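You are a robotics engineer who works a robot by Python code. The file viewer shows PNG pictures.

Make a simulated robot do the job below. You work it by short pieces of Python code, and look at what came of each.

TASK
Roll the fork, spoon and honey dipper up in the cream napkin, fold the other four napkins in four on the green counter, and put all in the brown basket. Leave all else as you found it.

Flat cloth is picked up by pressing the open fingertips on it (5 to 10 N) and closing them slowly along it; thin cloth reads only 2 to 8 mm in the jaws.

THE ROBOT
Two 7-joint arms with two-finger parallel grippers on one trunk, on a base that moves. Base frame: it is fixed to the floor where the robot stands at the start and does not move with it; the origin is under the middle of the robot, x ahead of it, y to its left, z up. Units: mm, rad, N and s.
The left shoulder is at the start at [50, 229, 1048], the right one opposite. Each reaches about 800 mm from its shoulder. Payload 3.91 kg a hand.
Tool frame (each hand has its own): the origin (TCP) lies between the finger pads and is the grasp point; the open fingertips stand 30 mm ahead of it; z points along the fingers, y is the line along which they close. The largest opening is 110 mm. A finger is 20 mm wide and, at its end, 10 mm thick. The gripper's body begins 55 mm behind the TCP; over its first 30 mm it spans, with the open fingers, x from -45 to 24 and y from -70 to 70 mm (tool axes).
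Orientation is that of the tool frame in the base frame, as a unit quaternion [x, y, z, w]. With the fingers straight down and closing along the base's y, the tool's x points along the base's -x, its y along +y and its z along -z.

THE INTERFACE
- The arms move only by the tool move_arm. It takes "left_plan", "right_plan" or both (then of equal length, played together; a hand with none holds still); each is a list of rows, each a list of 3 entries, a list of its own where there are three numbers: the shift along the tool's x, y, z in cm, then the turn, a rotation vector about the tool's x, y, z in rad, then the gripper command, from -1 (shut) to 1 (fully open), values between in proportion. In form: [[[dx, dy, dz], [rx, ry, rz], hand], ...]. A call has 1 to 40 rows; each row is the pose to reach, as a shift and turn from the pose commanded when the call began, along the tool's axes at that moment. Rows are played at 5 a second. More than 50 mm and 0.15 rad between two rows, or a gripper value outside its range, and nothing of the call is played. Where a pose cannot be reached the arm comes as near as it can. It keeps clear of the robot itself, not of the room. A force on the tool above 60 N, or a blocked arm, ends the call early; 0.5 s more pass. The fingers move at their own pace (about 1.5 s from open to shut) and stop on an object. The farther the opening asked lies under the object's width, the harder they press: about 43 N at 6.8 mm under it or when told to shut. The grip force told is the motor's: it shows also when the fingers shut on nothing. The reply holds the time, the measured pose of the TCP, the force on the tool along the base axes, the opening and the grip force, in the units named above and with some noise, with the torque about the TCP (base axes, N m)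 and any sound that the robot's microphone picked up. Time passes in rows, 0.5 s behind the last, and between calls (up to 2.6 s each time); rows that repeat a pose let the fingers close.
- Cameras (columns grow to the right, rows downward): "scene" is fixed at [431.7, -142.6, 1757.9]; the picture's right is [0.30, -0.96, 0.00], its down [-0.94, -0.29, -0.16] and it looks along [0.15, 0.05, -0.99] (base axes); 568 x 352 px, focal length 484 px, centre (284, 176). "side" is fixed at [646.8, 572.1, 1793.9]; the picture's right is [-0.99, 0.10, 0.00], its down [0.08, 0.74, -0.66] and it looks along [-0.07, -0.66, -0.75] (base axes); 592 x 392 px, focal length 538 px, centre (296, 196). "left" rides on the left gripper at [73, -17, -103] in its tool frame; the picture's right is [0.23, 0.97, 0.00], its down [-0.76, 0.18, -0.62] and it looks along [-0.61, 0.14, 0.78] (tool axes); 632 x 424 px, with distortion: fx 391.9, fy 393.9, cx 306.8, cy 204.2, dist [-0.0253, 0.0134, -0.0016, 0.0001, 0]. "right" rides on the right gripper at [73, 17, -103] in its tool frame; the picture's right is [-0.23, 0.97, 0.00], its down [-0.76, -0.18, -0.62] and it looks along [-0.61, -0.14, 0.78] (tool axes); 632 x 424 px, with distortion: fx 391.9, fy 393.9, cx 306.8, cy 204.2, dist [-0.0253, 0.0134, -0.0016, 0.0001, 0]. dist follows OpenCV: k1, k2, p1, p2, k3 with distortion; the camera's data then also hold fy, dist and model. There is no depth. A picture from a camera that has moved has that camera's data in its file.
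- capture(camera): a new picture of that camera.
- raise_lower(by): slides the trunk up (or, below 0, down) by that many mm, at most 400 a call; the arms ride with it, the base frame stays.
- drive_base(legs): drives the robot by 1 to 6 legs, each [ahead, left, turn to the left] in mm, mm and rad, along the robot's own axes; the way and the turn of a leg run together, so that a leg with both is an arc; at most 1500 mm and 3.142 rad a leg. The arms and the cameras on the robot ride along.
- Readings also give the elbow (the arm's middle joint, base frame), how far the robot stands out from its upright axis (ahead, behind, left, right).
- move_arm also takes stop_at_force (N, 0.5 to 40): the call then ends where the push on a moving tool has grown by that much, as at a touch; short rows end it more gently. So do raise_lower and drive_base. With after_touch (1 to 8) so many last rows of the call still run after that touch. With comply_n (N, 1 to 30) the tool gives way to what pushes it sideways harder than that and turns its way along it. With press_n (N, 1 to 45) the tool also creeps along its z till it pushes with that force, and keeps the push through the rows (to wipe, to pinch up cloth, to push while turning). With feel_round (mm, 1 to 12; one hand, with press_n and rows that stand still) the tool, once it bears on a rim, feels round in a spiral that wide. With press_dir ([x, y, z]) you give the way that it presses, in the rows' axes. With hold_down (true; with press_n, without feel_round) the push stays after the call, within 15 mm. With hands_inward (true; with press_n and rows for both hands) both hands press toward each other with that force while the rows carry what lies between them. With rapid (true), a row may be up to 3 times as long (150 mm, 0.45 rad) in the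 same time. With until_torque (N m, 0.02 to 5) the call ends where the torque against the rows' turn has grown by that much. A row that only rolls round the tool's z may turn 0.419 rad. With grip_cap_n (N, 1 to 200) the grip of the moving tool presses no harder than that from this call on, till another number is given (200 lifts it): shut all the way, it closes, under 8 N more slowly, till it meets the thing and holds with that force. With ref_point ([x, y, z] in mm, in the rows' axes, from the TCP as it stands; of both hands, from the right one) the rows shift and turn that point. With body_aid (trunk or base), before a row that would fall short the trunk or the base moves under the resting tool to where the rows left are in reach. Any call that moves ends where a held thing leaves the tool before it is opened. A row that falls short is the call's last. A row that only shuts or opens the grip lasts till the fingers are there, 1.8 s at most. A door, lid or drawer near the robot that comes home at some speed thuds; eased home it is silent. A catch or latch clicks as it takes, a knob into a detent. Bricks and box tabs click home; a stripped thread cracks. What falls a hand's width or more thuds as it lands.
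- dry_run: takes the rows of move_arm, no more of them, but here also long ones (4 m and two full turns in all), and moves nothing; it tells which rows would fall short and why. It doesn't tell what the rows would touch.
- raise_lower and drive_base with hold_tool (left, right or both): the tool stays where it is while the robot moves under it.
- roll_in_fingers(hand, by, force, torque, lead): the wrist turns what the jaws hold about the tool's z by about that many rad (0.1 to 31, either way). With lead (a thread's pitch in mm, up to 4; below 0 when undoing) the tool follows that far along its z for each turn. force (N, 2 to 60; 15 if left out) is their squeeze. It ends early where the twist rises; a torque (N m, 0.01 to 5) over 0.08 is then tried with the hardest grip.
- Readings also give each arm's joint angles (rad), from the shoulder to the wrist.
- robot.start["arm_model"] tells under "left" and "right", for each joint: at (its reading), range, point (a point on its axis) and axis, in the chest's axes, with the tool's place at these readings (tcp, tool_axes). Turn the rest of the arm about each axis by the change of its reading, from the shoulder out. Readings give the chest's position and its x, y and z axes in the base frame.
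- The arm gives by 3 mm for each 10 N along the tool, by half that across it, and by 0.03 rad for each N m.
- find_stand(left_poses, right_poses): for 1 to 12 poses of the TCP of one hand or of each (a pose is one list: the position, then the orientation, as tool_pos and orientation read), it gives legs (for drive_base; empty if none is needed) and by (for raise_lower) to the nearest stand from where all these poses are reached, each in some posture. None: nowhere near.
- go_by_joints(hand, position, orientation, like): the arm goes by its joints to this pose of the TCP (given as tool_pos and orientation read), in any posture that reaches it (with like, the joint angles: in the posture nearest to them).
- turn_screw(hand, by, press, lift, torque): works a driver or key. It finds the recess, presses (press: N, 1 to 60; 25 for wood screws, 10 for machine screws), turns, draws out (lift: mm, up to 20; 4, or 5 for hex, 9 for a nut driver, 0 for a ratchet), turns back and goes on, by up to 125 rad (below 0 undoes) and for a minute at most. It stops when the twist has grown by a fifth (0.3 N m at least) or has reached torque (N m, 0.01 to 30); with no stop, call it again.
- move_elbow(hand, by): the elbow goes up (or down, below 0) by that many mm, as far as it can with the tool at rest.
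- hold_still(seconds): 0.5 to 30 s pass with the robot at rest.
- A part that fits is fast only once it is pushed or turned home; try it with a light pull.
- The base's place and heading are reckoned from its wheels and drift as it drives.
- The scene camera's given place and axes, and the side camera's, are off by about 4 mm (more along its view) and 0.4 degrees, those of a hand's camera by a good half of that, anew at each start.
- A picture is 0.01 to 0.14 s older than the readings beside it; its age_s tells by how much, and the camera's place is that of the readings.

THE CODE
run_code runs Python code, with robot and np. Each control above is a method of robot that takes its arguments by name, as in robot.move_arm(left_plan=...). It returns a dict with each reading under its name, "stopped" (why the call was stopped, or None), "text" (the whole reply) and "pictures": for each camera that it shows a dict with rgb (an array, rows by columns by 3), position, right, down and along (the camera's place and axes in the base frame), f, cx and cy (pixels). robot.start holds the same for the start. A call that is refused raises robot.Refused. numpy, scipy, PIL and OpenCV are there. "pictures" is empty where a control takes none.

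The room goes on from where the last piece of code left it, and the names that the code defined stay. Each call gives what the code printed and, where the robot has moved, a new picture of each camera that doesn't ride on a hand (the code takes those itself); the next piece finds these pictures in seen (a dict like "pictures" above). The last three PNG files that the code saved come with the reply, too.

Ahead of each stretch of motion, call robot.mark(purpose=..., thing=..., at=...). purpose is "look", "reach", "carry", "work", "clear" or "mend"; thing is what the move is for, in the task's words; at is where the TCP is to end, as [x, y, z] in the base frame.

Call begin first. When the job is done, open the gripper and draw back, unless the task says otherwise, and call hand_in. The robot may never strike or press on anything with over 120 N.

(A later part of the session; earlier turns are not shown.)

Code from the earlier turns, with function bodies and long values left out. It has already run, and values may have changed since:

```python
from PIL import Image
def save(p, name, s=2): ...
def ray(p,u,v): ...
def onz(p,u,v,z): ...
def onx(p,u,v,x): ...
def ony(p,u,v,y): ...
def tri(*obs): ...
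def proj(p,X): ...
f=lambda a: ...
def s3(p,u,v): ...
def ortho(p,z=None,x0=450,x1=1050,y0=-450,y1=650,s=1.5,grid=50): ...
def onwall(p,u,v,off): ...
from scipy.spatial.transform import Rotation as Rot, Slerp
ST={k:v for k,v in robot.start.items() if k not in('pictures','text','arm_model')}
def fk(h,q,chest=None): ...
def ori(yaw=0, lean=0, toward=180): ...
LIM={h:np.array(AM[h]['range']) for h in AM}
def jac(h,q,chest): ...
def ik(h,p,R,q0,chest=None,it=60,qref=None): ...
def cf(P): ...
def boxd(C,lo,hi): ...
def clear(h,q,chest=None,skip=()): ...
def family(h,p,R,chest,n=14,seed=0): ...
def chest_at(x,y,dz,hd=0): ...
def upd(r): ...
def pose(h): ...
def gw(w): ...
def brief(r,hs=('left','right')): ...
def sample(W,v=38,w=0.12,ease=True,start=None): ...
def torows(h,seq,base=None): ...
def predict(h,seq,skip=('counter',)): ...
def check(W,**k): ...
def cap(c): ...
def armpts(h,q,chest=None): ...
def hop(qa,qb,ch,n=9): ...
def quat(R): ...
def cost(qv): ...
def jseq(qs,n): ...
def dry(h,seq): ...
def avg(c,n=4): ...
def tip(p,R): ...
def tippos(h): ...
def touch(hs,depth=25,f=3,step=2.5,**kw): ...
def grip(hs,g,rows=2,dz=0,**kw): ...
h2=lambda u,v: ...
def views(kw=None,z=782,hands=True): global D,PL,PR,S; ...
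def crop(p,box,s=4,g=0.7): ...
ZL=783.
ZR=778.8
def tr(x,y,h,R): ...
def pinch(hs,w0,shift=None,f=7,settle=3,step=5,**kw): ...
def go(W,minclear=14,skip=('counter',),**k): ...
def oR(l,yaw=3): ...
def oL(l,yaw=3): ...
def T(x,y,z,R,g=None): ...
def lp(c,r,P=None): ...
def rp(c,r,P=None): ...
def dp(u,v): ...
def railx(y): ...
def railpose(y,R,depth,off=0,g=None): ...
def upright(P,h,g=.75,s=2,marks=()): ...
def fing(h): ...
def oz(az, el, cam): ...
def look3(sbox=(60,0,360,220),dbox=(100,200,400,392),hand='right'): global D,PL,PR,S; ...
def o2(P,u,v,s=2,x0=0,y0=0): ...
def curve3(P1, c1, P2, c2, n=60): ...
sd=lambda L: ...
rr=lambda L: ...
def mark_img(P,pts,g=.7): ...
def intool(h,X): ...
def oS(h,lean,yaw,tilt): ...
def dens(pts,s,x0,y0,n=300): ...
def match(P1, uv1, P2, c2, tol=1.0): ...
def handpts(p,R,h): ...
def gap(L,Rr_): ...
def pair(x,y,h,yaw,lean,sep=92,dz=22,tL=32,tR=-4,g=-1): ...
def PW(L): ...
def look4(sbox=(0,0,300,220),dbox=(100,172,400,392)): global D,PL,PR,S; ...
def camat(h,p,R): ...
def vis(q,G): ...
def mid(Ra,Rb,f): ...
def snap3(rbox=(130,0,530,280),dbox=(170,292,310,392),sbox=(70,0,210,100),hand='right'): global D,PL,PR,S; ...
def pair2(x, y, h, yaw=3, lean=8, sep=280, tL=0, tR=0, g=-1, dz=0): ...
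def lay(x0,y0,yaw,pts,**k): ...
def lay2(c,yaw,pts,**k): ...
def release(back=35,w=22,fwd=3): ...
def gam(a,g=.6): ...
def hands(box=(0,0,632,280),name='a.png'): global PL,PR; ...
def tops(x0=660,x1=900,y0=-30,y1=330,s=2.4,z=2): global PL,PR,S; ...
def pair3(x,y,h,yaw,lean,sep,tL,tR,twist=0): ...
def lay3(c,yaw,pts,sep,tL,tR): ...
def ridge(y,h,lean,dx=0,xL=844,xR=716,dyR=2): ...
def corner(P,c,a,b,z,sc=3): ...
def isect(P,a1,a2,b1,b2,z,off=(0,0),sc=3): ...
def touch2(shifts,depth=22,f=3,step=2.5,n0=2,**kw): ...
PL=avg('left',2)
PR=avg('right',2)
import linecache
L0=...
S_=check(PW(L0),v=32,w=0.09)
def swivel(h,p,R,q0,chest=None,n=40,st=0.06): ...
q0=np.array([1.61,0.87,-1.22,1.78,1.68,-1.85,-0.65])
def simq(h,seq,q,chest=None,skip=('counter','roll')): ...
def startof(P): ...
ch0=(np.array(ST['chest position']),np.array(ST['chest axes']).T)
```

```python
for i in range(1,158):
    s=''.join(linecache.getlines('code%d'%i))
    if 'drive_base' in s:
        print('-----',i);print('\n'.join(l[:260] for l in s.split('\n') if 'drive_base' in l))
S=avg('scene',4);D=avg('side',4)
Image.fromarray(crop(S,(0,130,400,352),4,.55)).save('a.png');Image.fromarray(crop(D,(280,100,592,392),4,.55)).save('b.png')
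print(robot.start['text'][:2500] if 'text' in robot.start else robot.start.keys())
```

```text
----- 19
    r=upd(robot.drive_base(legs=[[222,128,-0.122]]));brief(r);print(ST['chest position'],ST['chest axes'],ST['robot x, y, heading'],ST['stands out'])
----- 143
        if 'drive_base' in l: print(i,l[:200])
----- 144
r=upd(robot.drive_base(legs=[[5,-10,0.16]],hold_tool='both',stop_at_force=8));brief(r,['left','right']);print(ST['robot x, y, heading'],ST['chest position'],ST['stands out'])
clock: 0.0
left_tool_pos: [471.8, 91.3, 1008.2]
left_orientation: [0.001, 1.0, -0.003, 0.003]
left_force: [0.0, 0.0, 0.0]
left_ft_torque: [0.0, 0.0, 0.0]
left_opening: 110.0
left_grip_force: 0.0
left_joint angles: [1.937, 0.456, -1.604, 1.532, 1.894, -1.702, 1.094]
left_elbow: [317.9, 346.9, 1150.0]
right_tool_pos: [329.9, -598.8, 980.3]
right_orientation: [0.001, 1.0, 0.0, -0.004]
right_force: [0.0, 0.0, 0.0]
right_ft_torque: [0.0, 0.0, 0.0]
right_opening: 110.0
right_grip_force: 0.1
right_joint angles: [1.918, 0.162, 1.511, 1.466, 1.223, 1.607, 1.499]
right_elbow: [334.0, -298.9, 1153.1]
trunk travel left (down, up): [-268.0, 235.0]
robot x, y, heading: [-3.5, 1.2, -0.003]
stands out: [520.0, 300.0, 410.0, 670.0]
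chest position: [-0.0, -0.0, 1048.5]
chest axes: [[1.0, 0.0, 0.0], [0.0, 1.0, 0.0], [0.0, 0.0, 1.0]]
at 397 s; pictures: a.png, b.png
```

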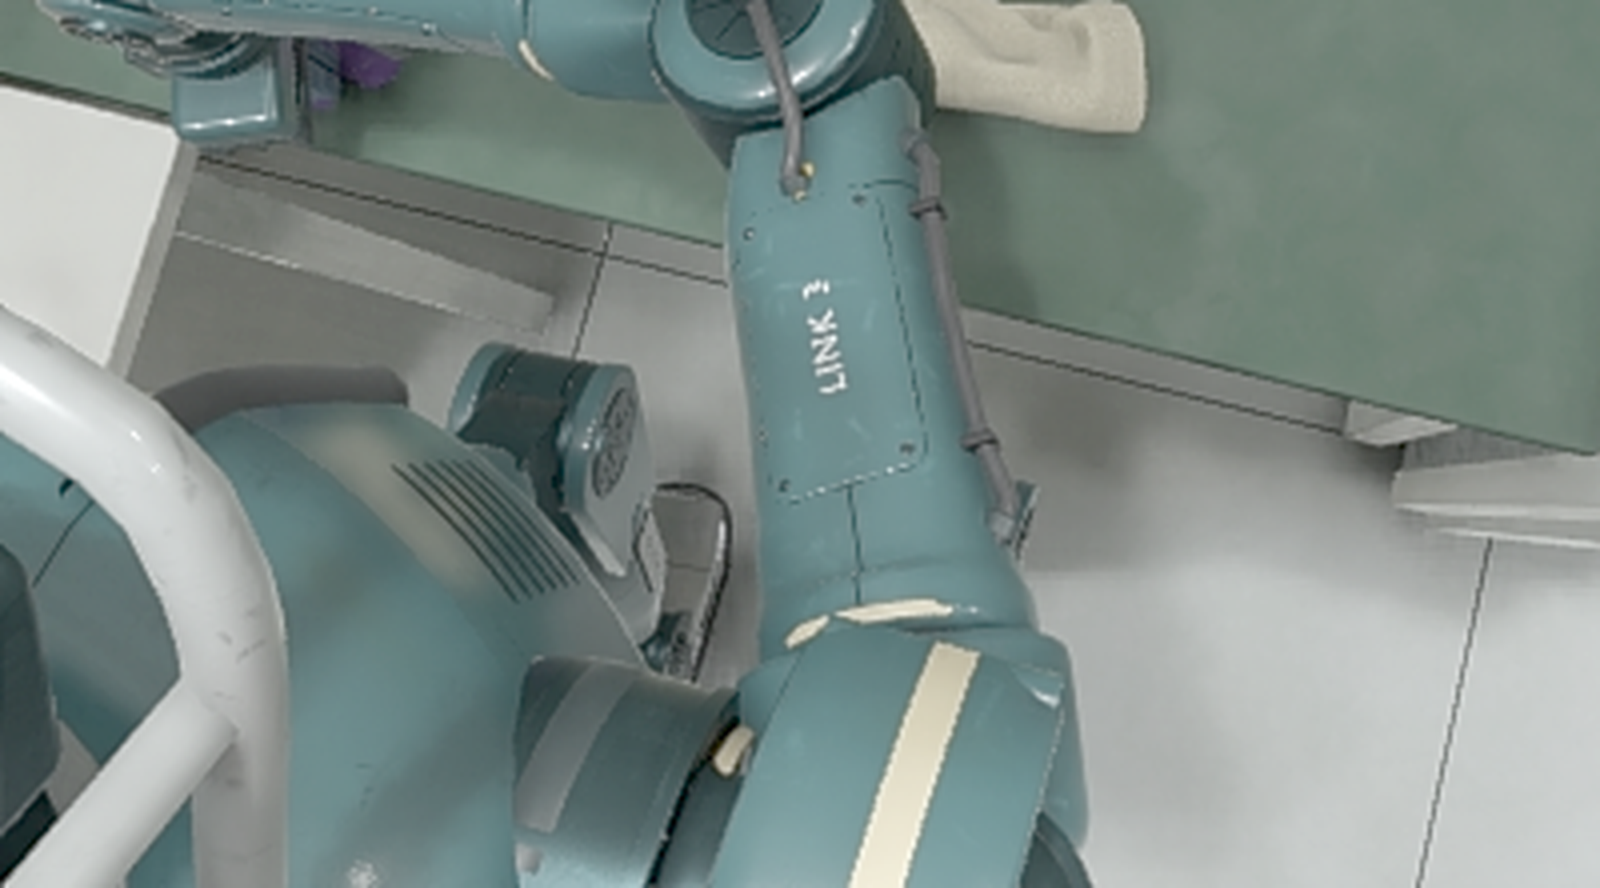

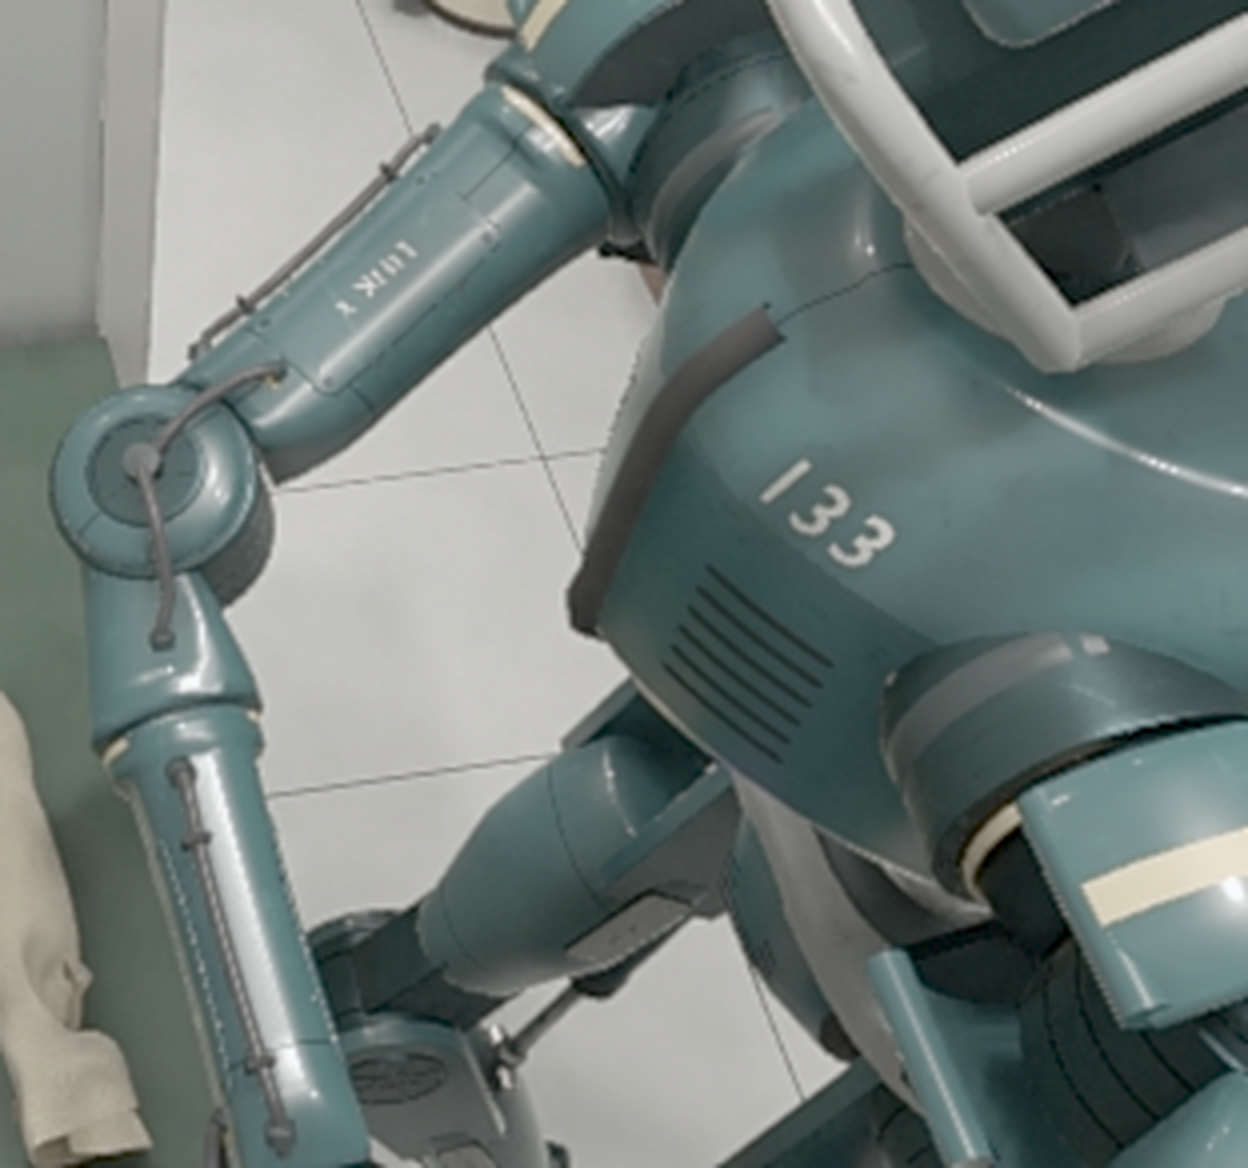

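```python
print('rim',[onz(PL,u/2,v/2,838).round().tolist() for u,v in [(375,200),(500,105),(635,5),(280,205),(100,25)]])
print('leg',onz(S,545/4,130+315/4,0).round())
Image.fromarray(gam(ortho(PL,ZL,x0=440,x1=760,y0=280,y1=680,s=2.5,grid=25))).save('a.png')
def chest_at(th,dx=0,dy=0,dz=0):
    c=np.array(ST['chest position'])+[dx,dy,dz];return (c,Rot.from_euler('z',th).as_matrix())
YC=348
L0=[(T(618,448,ZL+190,oS('left',0,-32,6),-1),T(525,280,ZR+105,oS('right',0,18,8),-1)),
    (T(590,456,ZL+280,oS('left',0,-10,14),-1),T(545,238,ZR+255,oS('right',0,8,12),-1)),
    pair3(530,YC,325,2,0,236,18,16),pair3(505,YC,315,2,0,236,18,18)]
L1=lay3((512,YC),2,[(0,0,262,0),(25,0,238,2),(62,0,207,5),(106,0,162,10),(146,0,119,14),(166,0,96,16),(137,0,92,12),(104,0,75,7),(78,0,47,3),(64,0,10,0)],233,18,18)
S_=sample(PW(L0+L1),v=30,w=0.09)
for h in S_: print(h,simq(h,S_[h],np.array(ST[h+'_joint angles']),None,('counter',))[1])
S_=check(PW(L0+L1),v=30,w=0.09)
for th in (0.034,0.1,0.15,0.2):
    ch=chest_at(th)
    for nm,h,P,q in [('far','right',T(652,YC+2,ZR,oS('right',0,92,-15)),[1.2,-0.3,-1.8,1.2,1.3,-1.2,-1.6]),('near','left',T(526,YC-2,ZL,oS('left',0,92,16)),[1.6,1.0,-2,2,1.3,-1.1,1.0])]:
        q,e=ik(h,P[0],P[1],q,ch);print(th,nm,round(e,1),q.round(2),P[1][:,2].round(2),P[1][:,0].round(2))
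```

```text
rim [[521.0, 504.0, 838.0], [570.0, 506.0, 838.0], [615.0, 508.0, 838.0], [495.0, 518.0, 838.0], [492.0, 579.0, 838.0]]
leg [426. 419.   0.]
left {'clear': (-2, 'basket', 'hand', 27), 'ikerr': 0.0, 'lim': (0.18, 6, 12), 'el': [349.0, 636.0, 1180.0]}
right {'clear': (50, 'roll', 'hand', 28), 'ikerr': 0.0, 'lim': (0.06, 2, 0), 'el': [570.0, -128.0, 1059.0]}
left 29 rows {'clear': (-2, 'basket', 'hand', 27), 'ikerr': np.float64(0.0), 'lim': np.float64(0.18), 'q': [1.59, 1.34, -2.23, 1.83, 1.76, -0.82, -1.26], 'el': [349.0, 636.0, 1180.0]}
right 29 rows {'clear': (50, 'roll', 'hand', 28), 'ikerr': np.float64(0.0), 'lim': np.float64(0.06), 'q': [1.14, 0.11, -1.73, 1.6, 1.14, -1.08, -0.02], 'el': [570.0, -128.0, 1059.0]}
dry: every row is in reach
0.034 far 144.6 [ 1.06 -0.38 -1.65  0.7   0.87 -1.31 -1.78] [ 0.26  0.01 -0.97] [0.97 0.03 0.26]
0.034 near 0.0 [ 1.33  1.06 -2.19  2.34  0.53 -1.11  1.64] [ 0.28  0.01 -0.96] [-0.96 -0.03 -0.28]
0.1 far 81.3 [ 1.1  -0.38 -1.7   0.75  0.95 -1.29 -1.71] [ 0.26  0.01 -0.97] [0.97 0.03 0.26]
0.1 near 0.0 [ 1.35  0.98 -2.17  2.3   0.58 -1.1   1.6 ] [ 0.28  0.01 -0.96] [-0.96 -0.03 -0.28]
0.15 far 30.8 [ 1.17 -0.38 -1.78  0.81  1.05 -1.26 -1.64] [ 0.26  0.01 -0.97] [0.97 0.03 0.26]
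0.15 near 0.0 [ 1.35  0.92 -2.15  2.27  0.62 -1.1   1.57] [ 0.28  0.01 -0.96] [-0.96 -0.03 -0.28]
0.2 far 0.0 [ 1.25 -0.36 -1.89  0.89  1.18 -1.22 -1.56] [ 0.26  0.01 -0.97] [0.97 0.03 0.26]
0.2 near 0.0 [ 1.36  0.86 -2.14  2.24  0.65 -1.09  1.53] [ 0.28  0.01 -0.96] [-0.96 -0.03 -0.28]
at 397 s; pictures: scene, side, a.png
```

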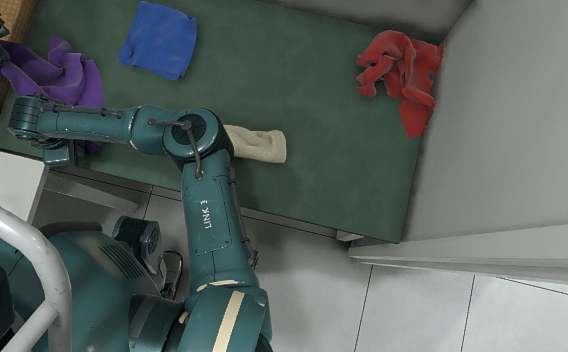

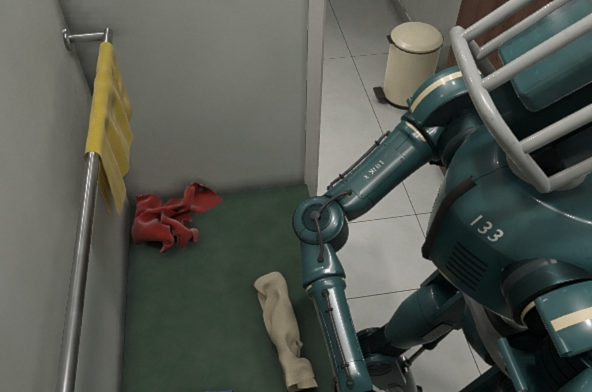

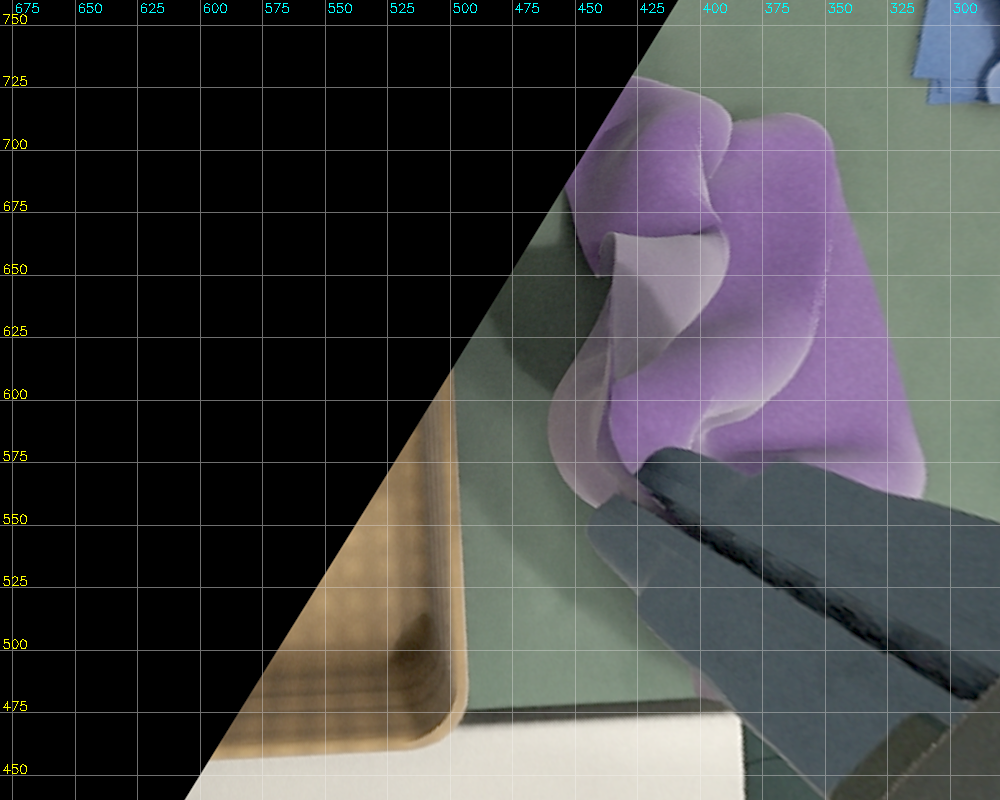

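```python
YC=12
def stand_test(th,dx,dy,dz,tR,verbose=False):
    ch=chest_at(th,dx,dy,dz)
    LA=[pair3(620,240,335,3,3,236,20,6)]
    LB=[pair3(665,110,335,3,3,236,20,tR/2),pair3(695,YC,305,3,3,236,20,tR)]+lay3((698,YC),3,[(0,0,262,3),(25,0,238,4),(62,0,207,6)],233,20,tR)+lay3((698,YC),3,[(106,0,162,12),(146,0,119,17),(166,0,96,20),(137,0,92,15),(104,0,75,8),(78,0,47,3),(64,0,10,0)],233,20,max(tR,0))
    SB=sample(PW(LB),v=40,w=0.12,start=startof(LA[-1]))
    out=[]
    for h,q0 in (('right',[1.75,0.3,-1.5,1.85,1.6,-1.7,0.0]),('left',[2.0,1.0,-1.7,2.0,1.9,-1.4,-0.7])):
        q,e=ik(h,*LA[-1][0 if h=='left' else 1][:2],q0,ch)
        q,inf=simq(h,SB[h],q,ch);out.append((h[0],inf['clear'][:3],inf['ikerr'],inf['lim'][:2]))
    es=[]
    for h,P,q in [('right',T(848,YC+8,ZR,oS('right',0,93,-15)),[1.2,0.2,-1.7,0.8,1.2,-1.2,-2.0]),('left',T(720,YC,ZL,oS('left',0,93,16)),[1.3,0,-1.8,1.3,1,-1.1,1.4]),
                  ('left',T(848,YC+8,ZL,oS('left',0,-87,-15)),[1.3,0,-2,0.8,1.4,-1,-2.1]),('right',T(720,YC,ZR,oS('right',0,-87,16)),[1.2,0.3,-1.7,1.5,1,-1.2,1.4])]:
        q,e=ik(h,P[0],P[1],q,ch);es.append((round(e),clear(h,q,ch,skip=('counter','roll','back'))[0]))
    print((th,dx,dy,dz,tR),out,es)
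for th,dx,dy,dz,tR in [(0.034,-70,0,0,0),(0.034,-70,0,0,-10),(0.034,-70,30,-40,-10),(-0.12,-30,20,0,-10),(-0.12,-50,30,-40,0),(-0.2,-20,30,0,0),(-0.2,-20,30,0,-10),(-0.3,0,30,0,0),(-0.3,0,30,-40,0),(-0.3,-20,30,-40,0),(-0.4,0,30,-40,0)]:
    stand_test(th,dx,dy,dz,tR)
```

```text
(0.034, -70, 0, 0, 0) [('r', (0, 'frame', 'upper'), 0.0, (0.2, 6)), ('l', (31, 'back', 'hand'), 0.0, (0.38, 2))] [(1441, 263), (0, 278), (938, 196), (0, 79)]
(0.034, -70, 0, 0, -10) [('r', (20, 'frame', 'upper'), 0.0, (0.15, 6)), ('l', (32, 'back', 'hand'), 0.0, (0.38, 2))] [(1441, 263), (0, 278), (938, 196), (0, 79)]
(0.034, -70, 30, -40, -10) [('r', (37, 'frame', 'upper'), 0.1, (0.07, 6)), ('l', (32, 'back', 'hand'), 0.0, (0.32, 2))] [(0, 216), (23, 252), (1678, -182), (0, 77)]
(-0.12, -30, 20, 0, -10) [('r', (22, 'frame', 'upper'), 0.0, (0.16, 6)), ('l', (32, 'back', 'hand'), 0.0, (0.48, 6))] [(10, 220), (0, 262), (1482, 436), (0, 79)]
(-0.12, -50, 30, -40, 0) [('r', (31, 'frame', 'upper'), 0.0, (0.14, 6)), ('l', (31, 'back', 'hand'), 0.0, (0.42, 6))] [(122, 255), (0, 247), (209, 209), (0, 84)]
(-0.2, -20, 30, 0, 0) [('r', (16, 'frame', 'upper'), 0.0, (0.21, 6)), ('l', (31, 'back', 'hand'), 0.0, (0.4, 4))] [(47, 255), (0, 248), (10, 239), (0, 86)]
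(-0.2, -20, 30, 0, -10) [('r', (32, 'frame', 'upper'), 0.0, (0.17, 6)), ('l', (32, 'back', 'hand'), 0.0, (0.4, 4))] [(47, 255), (0, 248), (10, 239), (0, 86)]
(-0.3, 0, 30, 0, 0) [('r', (20, 'frame', 'upper'), 0.0, (0.22, 6)), ('l', (31, 'back', 'hand'), 0.0, (0.27, 4))] [(29, 212), (0, 212), (0, 206), (0, 88)]
(-0.3, 0, 30, -40, 0) [('r', (24, 'frame', 'upper'), 0.0, (0.15, 6)), ('l', (31, 'back', 'hand'), 0.0, (0.25, 6))] [(63, 236), (0, 220), (0, 206), (0, 79)]
(-0.3, -20, 30, -40, 0) [('r', (37, 'back', 'hand'), 0.0, (0.16, 6)), ('l', (31, 'back', 'hand'), 0.0, (0.27, 6))] [(95, 248), (0, 234), (0, 228), (0, 92)]
(-0.4, 0, 30, -40, 0) [('r', (37, 'back', 'hand'), 0.0, (0.14, 2)), ('l', (31, 'back', 'hand'), 0.0, (0.15, 6))] [(144, 182), (0, 203), (0, 179), (0, 95)]
at 397 s; pictures: none, as the robot has not moved
```

```python
for th,dx,dy,dz,tR in [(-0.2,-20,0,0,-10),(-0.2,-20,0,0,-18),(-0.2,-20,0,-50,-10),(-0.2,-20,0,-50,-18),(-0.2,-40,0,-50,-10),(-0.24,-20,-5,-50,-12),(-0.24,-35,-5,-50,-12),(-0.28,-20,-15,-50,-12),(-0.28,-35,-15,-50,-8)]:
    stand_test(th,dx,dy,dz,tR)
```

```text
(-0.2, -20, 0, 0, -10) [('r', (20, 'frame', 'upper'), 0.0, (0.17, 6)), ('l', (32, 'back', 'hand'), 0.0, (0.38, 6))] [(43, 236), (0, 242), (0, 234), (0, 79)]
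(-0.2, -20, 0, 0, -18) [('r', (38, 'back', 'hand'), 0.0, (0.13, 6)), ('l', (33, 'back', 'hand'), 0.0, (0.38, 6))] [(43, 236), (0, 242), (0, 234), (0, 79)]
(-0.2, -20, 0, -50, -10) [('r', (26, 'frame', 'upper'), 0.0, (0.09, 6)), ('l', (32, 'back', 'hand'), 0.0, (0.28, 6))] [(4, 222), (0, 238), (0, 235), (0, 67)]
(-0.2, -20, 0, -50, -18) [('r', (38, 'back', 'hand'), 0.0, (0.05, 6)), ('l', (33, 'back', 'hand'), 0.0, (0.28, 6))] [(4, 222), (0, 238), (0, 235), (0, 67)]
(-0.2, -40, 0, -50, -10) [('r', (38, 'back', 'hand'), 0.0, (0.1, 6)), ('l', (32, 'back', 'hand'), 0.0, (0.29, 6))] [(256, 40), (0, 241), (0, 241), (0, 79)]
(-0.24, -20, -5, -50, -12) [('r', (35, 'frame', 'upper'), 0.0, (0.09, 6)), ('l', (33, 'back', 'hand'), 0.0, (0.23, 6))] [(23, 198), (0, 238), (0, 230), (0, 71)]
(-0.24, -35, -5, -50, -12) [('r', (39, 'back', 'hand'), 0.1, (0.1, 6)), ('l', (33, 'back', 'hand'), 0.0, (0.24, 6))] [(474, 247), (0, 240), (0, 236), (0, 81)]
(-0.28, -20, -15, -50, -12) [('r', (39, 'frame', 'upper'), 0.0, (0.1, 6)), ('l', (33, 'back', 'hand'), 0.0, (0.17, 6))] [(112, 117), (0, 234), (0, 220), (0, 76)]
(-0.28, -35, -15, -50, -8) [('r', (42, 'back', 'hand'), 36.1, (0.02, 4)), ('l', (31, 'back', 'hand'), 0.0, (0.19, 6))] [(1711, 68), (0, 242), (0, 230), (0, 86)]
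at 397 s; pictures: none, as the robot has not moved
```

```python
L0=[(T(620,446,ZL+190,oS('left',0,-30,6),-1),T(540,278,ZR+105,oS('right',0,20,8),-1)),
    (T(600,438,ZL+285,oS('left',0,-4,14),-1),T(600,212,ZR+260,oS('right',0,14,10),-1)),
    pair3(610,305,338,12,3,237,20,12)]
S_=check(PW(L0),v=30,w=0.09)
print([round(np.linalg.norm((a[0]+30*a[1][:,2])-(b[0]+30*b[1][:,2]))) for a,b in zip(S_['left'],S_['right'])])
robot.mark(purpose='carry',thing='purple napkin',at=L0[-1][1][0].tolist())
r=go(PW(L0),v=30,w=0.09)
look4()
```

```text
left 15 rows {'clear': (134, 'basket', 'hand', 0), 'ikerr': np.float64(0.0), 'lim': np.float64(0.38), 'q': [2.12, 1.42, -1.69, 2.04, 2.04, -1.61, -0.71], 'el': [319.0, 640.0, 1222.0]}
right 15 rows {'clear': (98, 'white', 'hand', 0), 'ikerr': np.float64(0.0), 'lim': np.float64(0.06), 'q': [1.71, 0.15, -1.28, 1.58, 1.72, -1.66, -0.28], 'el': [595.0, -141.0, 1238.0]}
dry: every row is in reach
[220, 214, 210, 207, 206, 207, 210, 214, 219, 224, 229, 233, 235, 236, 237]
t 400.5 stopped None
  left [ 581.8  429.9 1149. ] z [ 0.12 -0.33 -0.94] F [0.3, -2.4, 0.2] open 2.2 gf 5.6 el [ 319.  641. 1221.] q [ 2.04  1.43 -1.62  2.04  2.03 -1.61 -0.71] (182, 'rail', 'hand')
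  right [ 634.6  180.8 1143.5] z [ 0.01  0.22 -0.98] F [-0.2, 3.3, 1.1] open 2.2 gf 6.7 el [ 597. -144. 1235.] q [ 1.68  0.16 -1.27  1.6   1.7  -1.66 -0.26] (143, 'rail', 'hand')
  * left joints allow a turn about the tool's z of [2.269, -3.665]
  * right joints allow a turn about the tool's z of [3.316, -2.618]
at 401 s; pictures: scene, side, a.png, b.png
```

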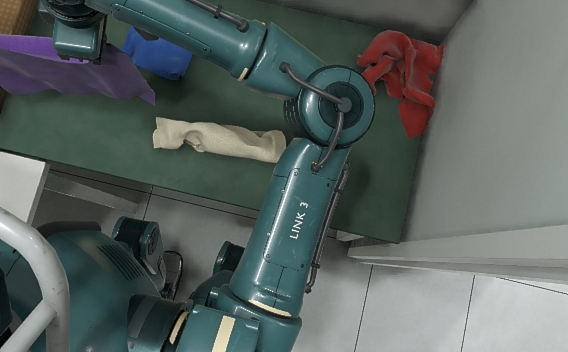

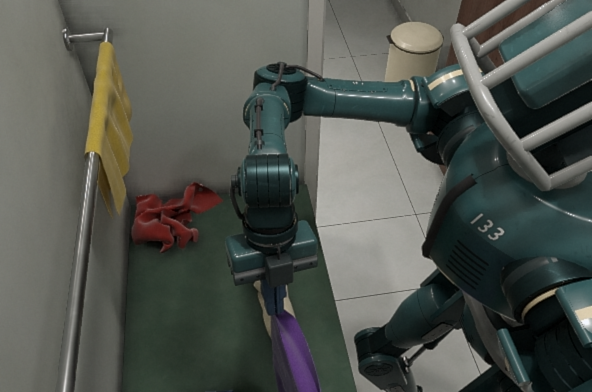

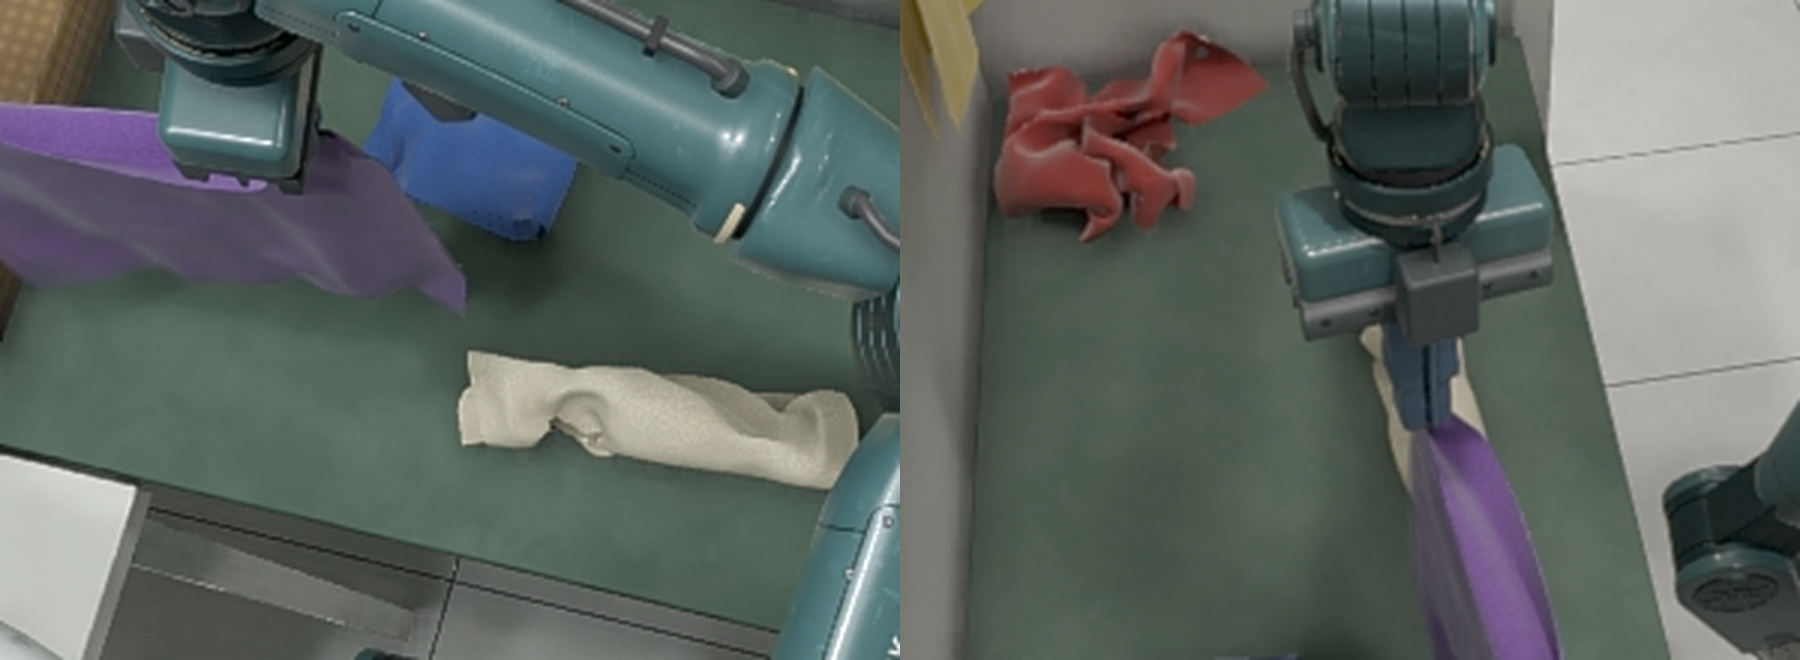

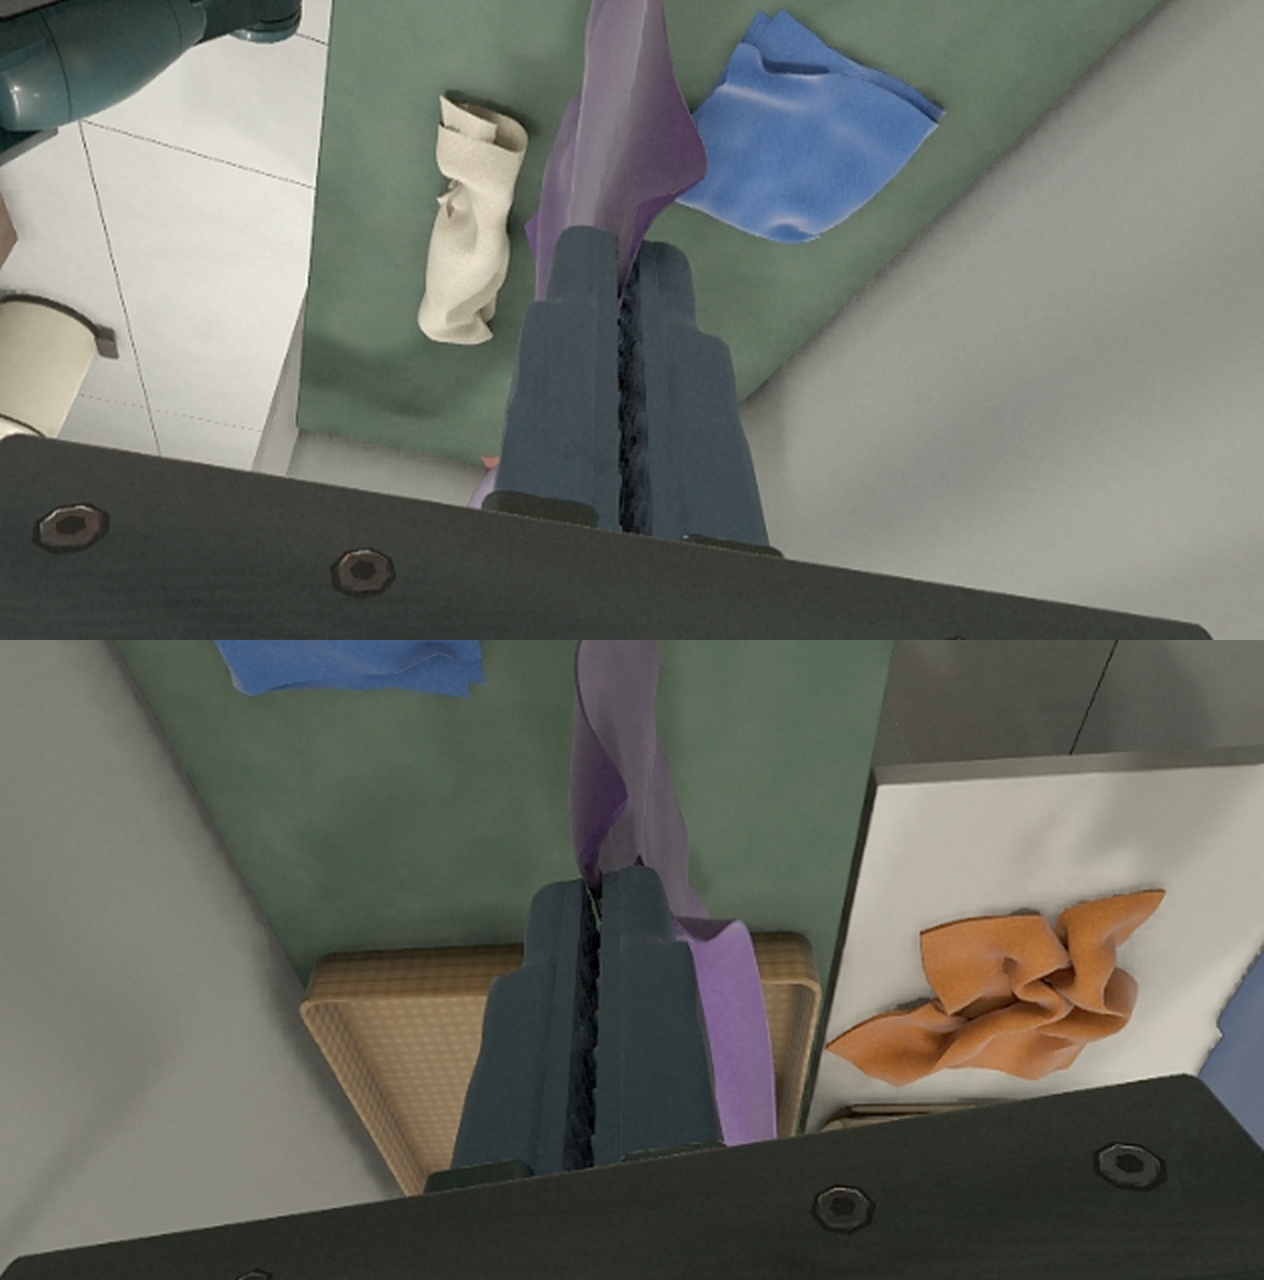

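```python
robot.mark(purpose='carry',thing='purple napkin',at=[620,85,1143])
r=upd(robot.drive_base(legs=[[-20,0,-0.234]]));brief(r);print(ST['robot x, y, heading'],ST['chest position'],ST['stands out']);print(tippos('left'),tippos('right'))
print(r['text'][:300])
```

```text
t 403.0 stopped None
  left [ 628.5  342.8 1149.4] z [ 0.04 -0.35 -0.94] F [-0.5, -2.1, 0.4] open 2.2 gf 6.0 el [ 422.  608. 1222.] q [ 2.04  1.43 -1.62  2.04  2.03 -1.61 -0.71] (141, 'rail', 'hand')
  right [ 621.9   88.2 1143.7] z [ 0.06  0.21 -0.98] F [0.4, 2.9, 1.2] open 2.2 gf 6.6 el [ 510. -219. 1235.] q [ 1.68  0.16 -1.27  1.6   1.7  -1.66 -0.26] (81, 'frame', 'upper')
[210.0, 104.0, -0.197] [211.9, 105.9, 1193.7] [460.0, 300.0, 600.0, 320.0]
[ 629.65530102  332.34618027 1121.30404064] [ 623.65815214   94.50404279 1114.42256935]
clock: 403.0
left_tool_pos: [628.5, 342.8, 1149.4]
left_orientation: [0.708, 0.684, -0.109, 0.141]
left_force: [-0.5, -2.1, 0.4]
left_ft_torque: [-0.1, -0.06, 0.03]
left_opening: 2.2
left_grip_force: 6.0
left_joint angles: [2.042, 1.431, -1.618, 2.04, 2.032, -1.613, -0.714]
left_elbow: [421.8, 608.1
at 403 s; pictures: scene, side
```

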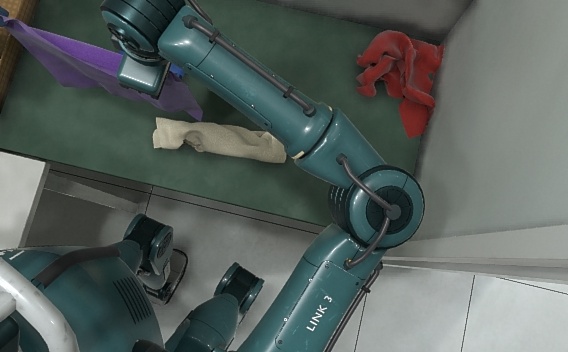

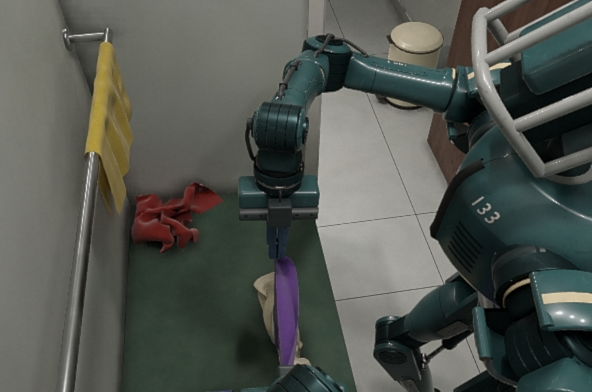

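```python
L0=[pair3(665,110,335,1,3,231,20,-2),pair3(695,12,303,3,3,229,20,-13)]
S_=check(PW(L0),v=26,w=0.08)
robot.mark(purpose='carry',thing='purple napkin',at=L0[-1][1][0].tolist())
r=go(PW(L0),v=26,w=0.08,minclear=20)
look4((40,0,400,220),(100,132,400,392))
```

```text
left 10 rows {'clear': (107, 'rail', 'hand', 7), 'ikerr': np.float64(0.0), 'lim': np.float64(0.42), 'q': [1.92, 0.79, -1.69, 1.85, 1.89, -1.27, -0.28], 'el': [562.0, 479.0, 1271.0]}
right 10 rows {'clear': (30, 'frame', 'upper', 9), 'ikerr': np.float64(0.0), 'lim': np.float64(0.14), 'q': [1.74, 0.35, -1.48, 1.42, 1.51, -1.87, -0.77], 'el': [487.0, -272.0, 1244.0]}
dry: every row is in reach
t 406.6 stopped None
  left [ 688.  136. 1114.] z [ 0.06 -0.34 -0.94] F [-0.7, 0.5, 0.3] open 2.2 gf 6.1 el [ 563.  479. 1269.] q [ 1.91  0.79 -1.68  1.84  1.88 -1.28 -0.28] (107, 'rail', 'hand')
  right [ 699.   -95.8 1110.9] z [ 0.06 -0.22 -0.97] F [0.5, 0.1, 0.2] open 2.2 gf 6.5 el [ 483. -271. 1265.] q [ 1.81  0.35 -1.6   1.42  1.6  -1.79 -0.76] (31, 'frame', 'upper')
  * left joints allow a turn about the tool's z of [2.793, -3.665]
  * right joints allow a turn about the tool's z of [3.665, -2.094]
at 407 s; pictures: scene, side, a.png, b.png
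```

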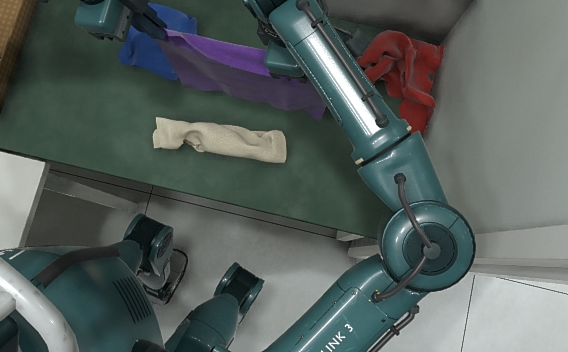

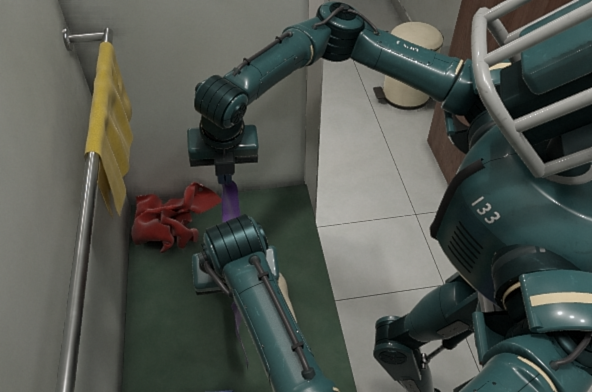

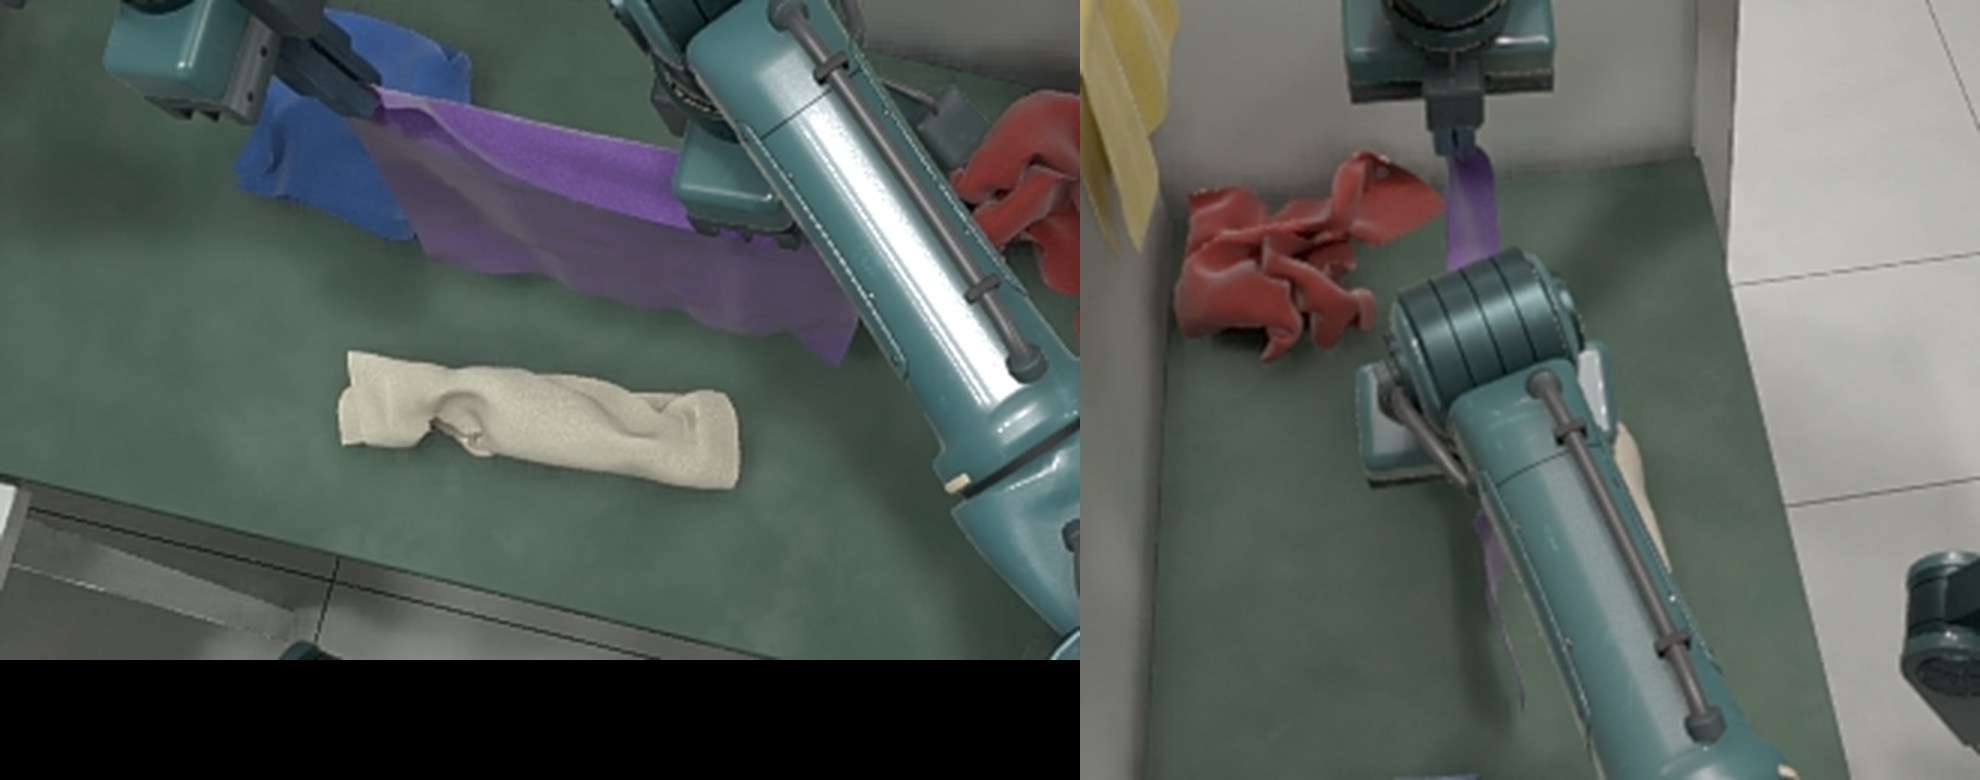

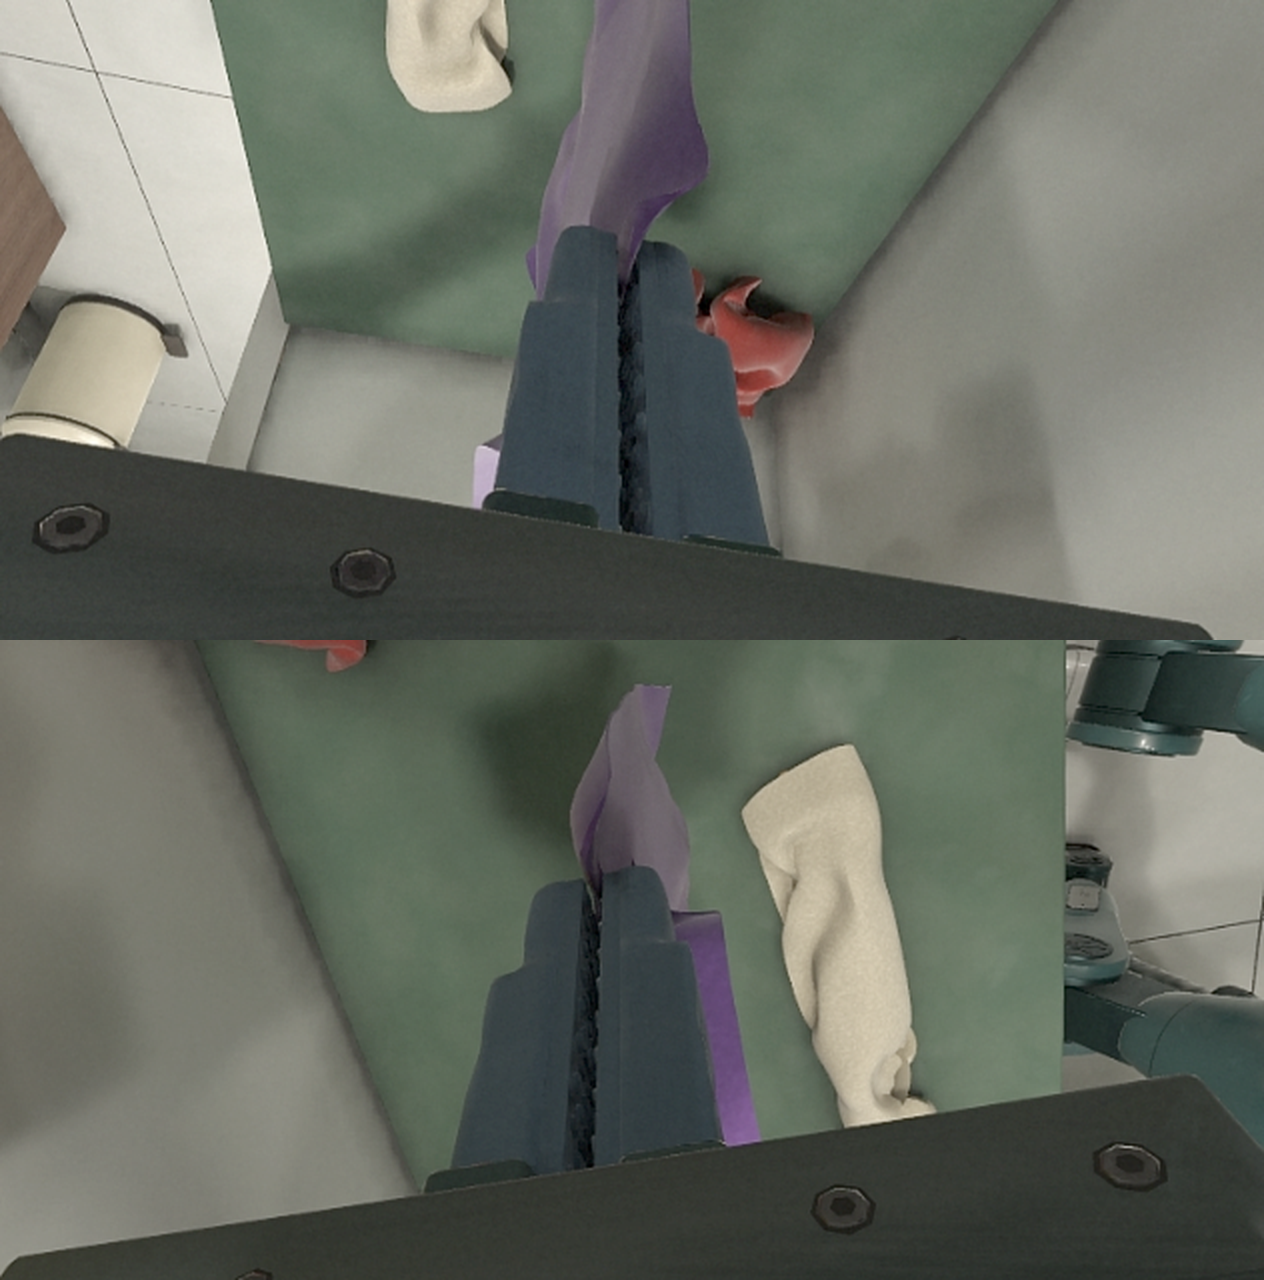

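```python
print(tri((S,40+430/3,260/3),(D,100+(1522-1080)/3,132+705/3)))
print(tri((S,40+840/3,365/3),(PR,670/2,23)))
print([onx(S,40+u/3,v/3,x).round().tolist() for u,v,x in [(430,260,688),(640,310,695),(840,365,695)]])
L1=lay3((698,12),3,[(0,0,262,3),(25,0,238,4),(62,0,207,6)],230,20,-13)+lay3((698,12),3,[(106,0,162,12)],231,20,-6)+lay3((698,12),3,[(146,0,119,17),(166,0,96,20)],232,20,2)
S_=check(PW(L1),v=20,w=0.06)
```

```text
(array([688.3, 143.6, 839.7]), [4.2, 4.2])
(array([ 693.8, -135.6,  846.5]), [1.1, 1.1])
[[688.0, 149.0, 826.0], [695.0, 3.0, 831.0], [695.0, -135.0, 843.0]]
left 16 rows {'clear': (29, 'back', 'hand', 15), 'ikerr': np.float64(0.0), 'lim': np.float64(0.64), 'q': [1.5, 0.6, -1.86, 1.33, 1.48, -0.76, -0.58], 'el': [598.0, 424.0, 1170.0]}
right 16 rows {'clear': (28, 'frame', 'upper', 1), 'ikerr': np.float64(0.0), 'lim': np.float64(0.23), 'q': [1.38, 0.09, -1.6, 0.65, 1.41, -1.05, -1.22], 'el': [513.0, -196.0, 1136.0]}
dry: every row is in reach
at 407 s; pictures: scene, side
```

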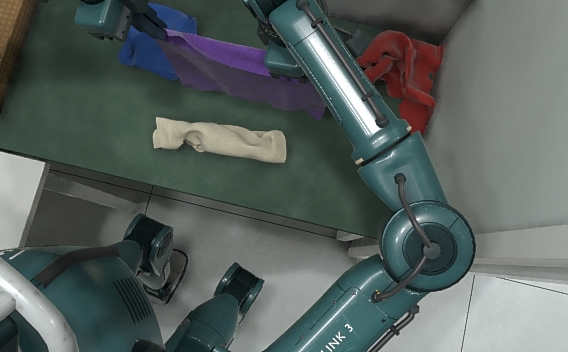

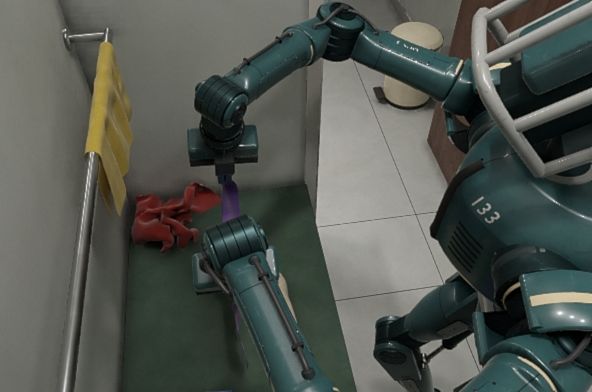

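```python
c0=(694,13)
L1=lay3(c0,3,[(0,0,256,3),(25,0,232,4),(62,0,201,6)],230,20,-13)+lay3(c0,3,[(106,0,156,12)],231,20,-6)+lay3(c0,3,[(146,0,114,17),(166,0,92,20)],231,20,2)
robot.mark(purpose='work',thing='purple napkin',at=L1[-1][1][0].tolist())
r=go(PW(L1),v=20,w=0.06,minclear=20)
views(dict(x0=620,x1=940,y0=-200,y1=240,s=2,grid=25))
```

```text
t 410.9 stopped None
  left [843.6 148.5 901.9] z [ 0.34 -0.32 -0.88] F [-1.2, 0.4, 0.6] open 2.2 gf 5.5 el [ 598.  426. 1172.] q [ 1.51  0.61 -1.88  1.35  1.46 -0.75 -0.56] (33, 'back', 'hand')
  right [856.2 -94.6 899.2] z [ 0.34  0.05 -0.94] F [0.5, 1.5, 0.9] open 2.2 gf 6.9 el [ 512. -201. 1133.] q [ 1.37  0.1  -1.59  0.69  1.38 -1.05 -1.2 ] (38, 'back', 'hand')
  * left joints allow a turn about the tool's z of [2.443, -3.665]
  * right joints allow a turn about the tool's z of [4.189, -1.745]
at 411 s; pictures: scene, side, a.png, b.png
```

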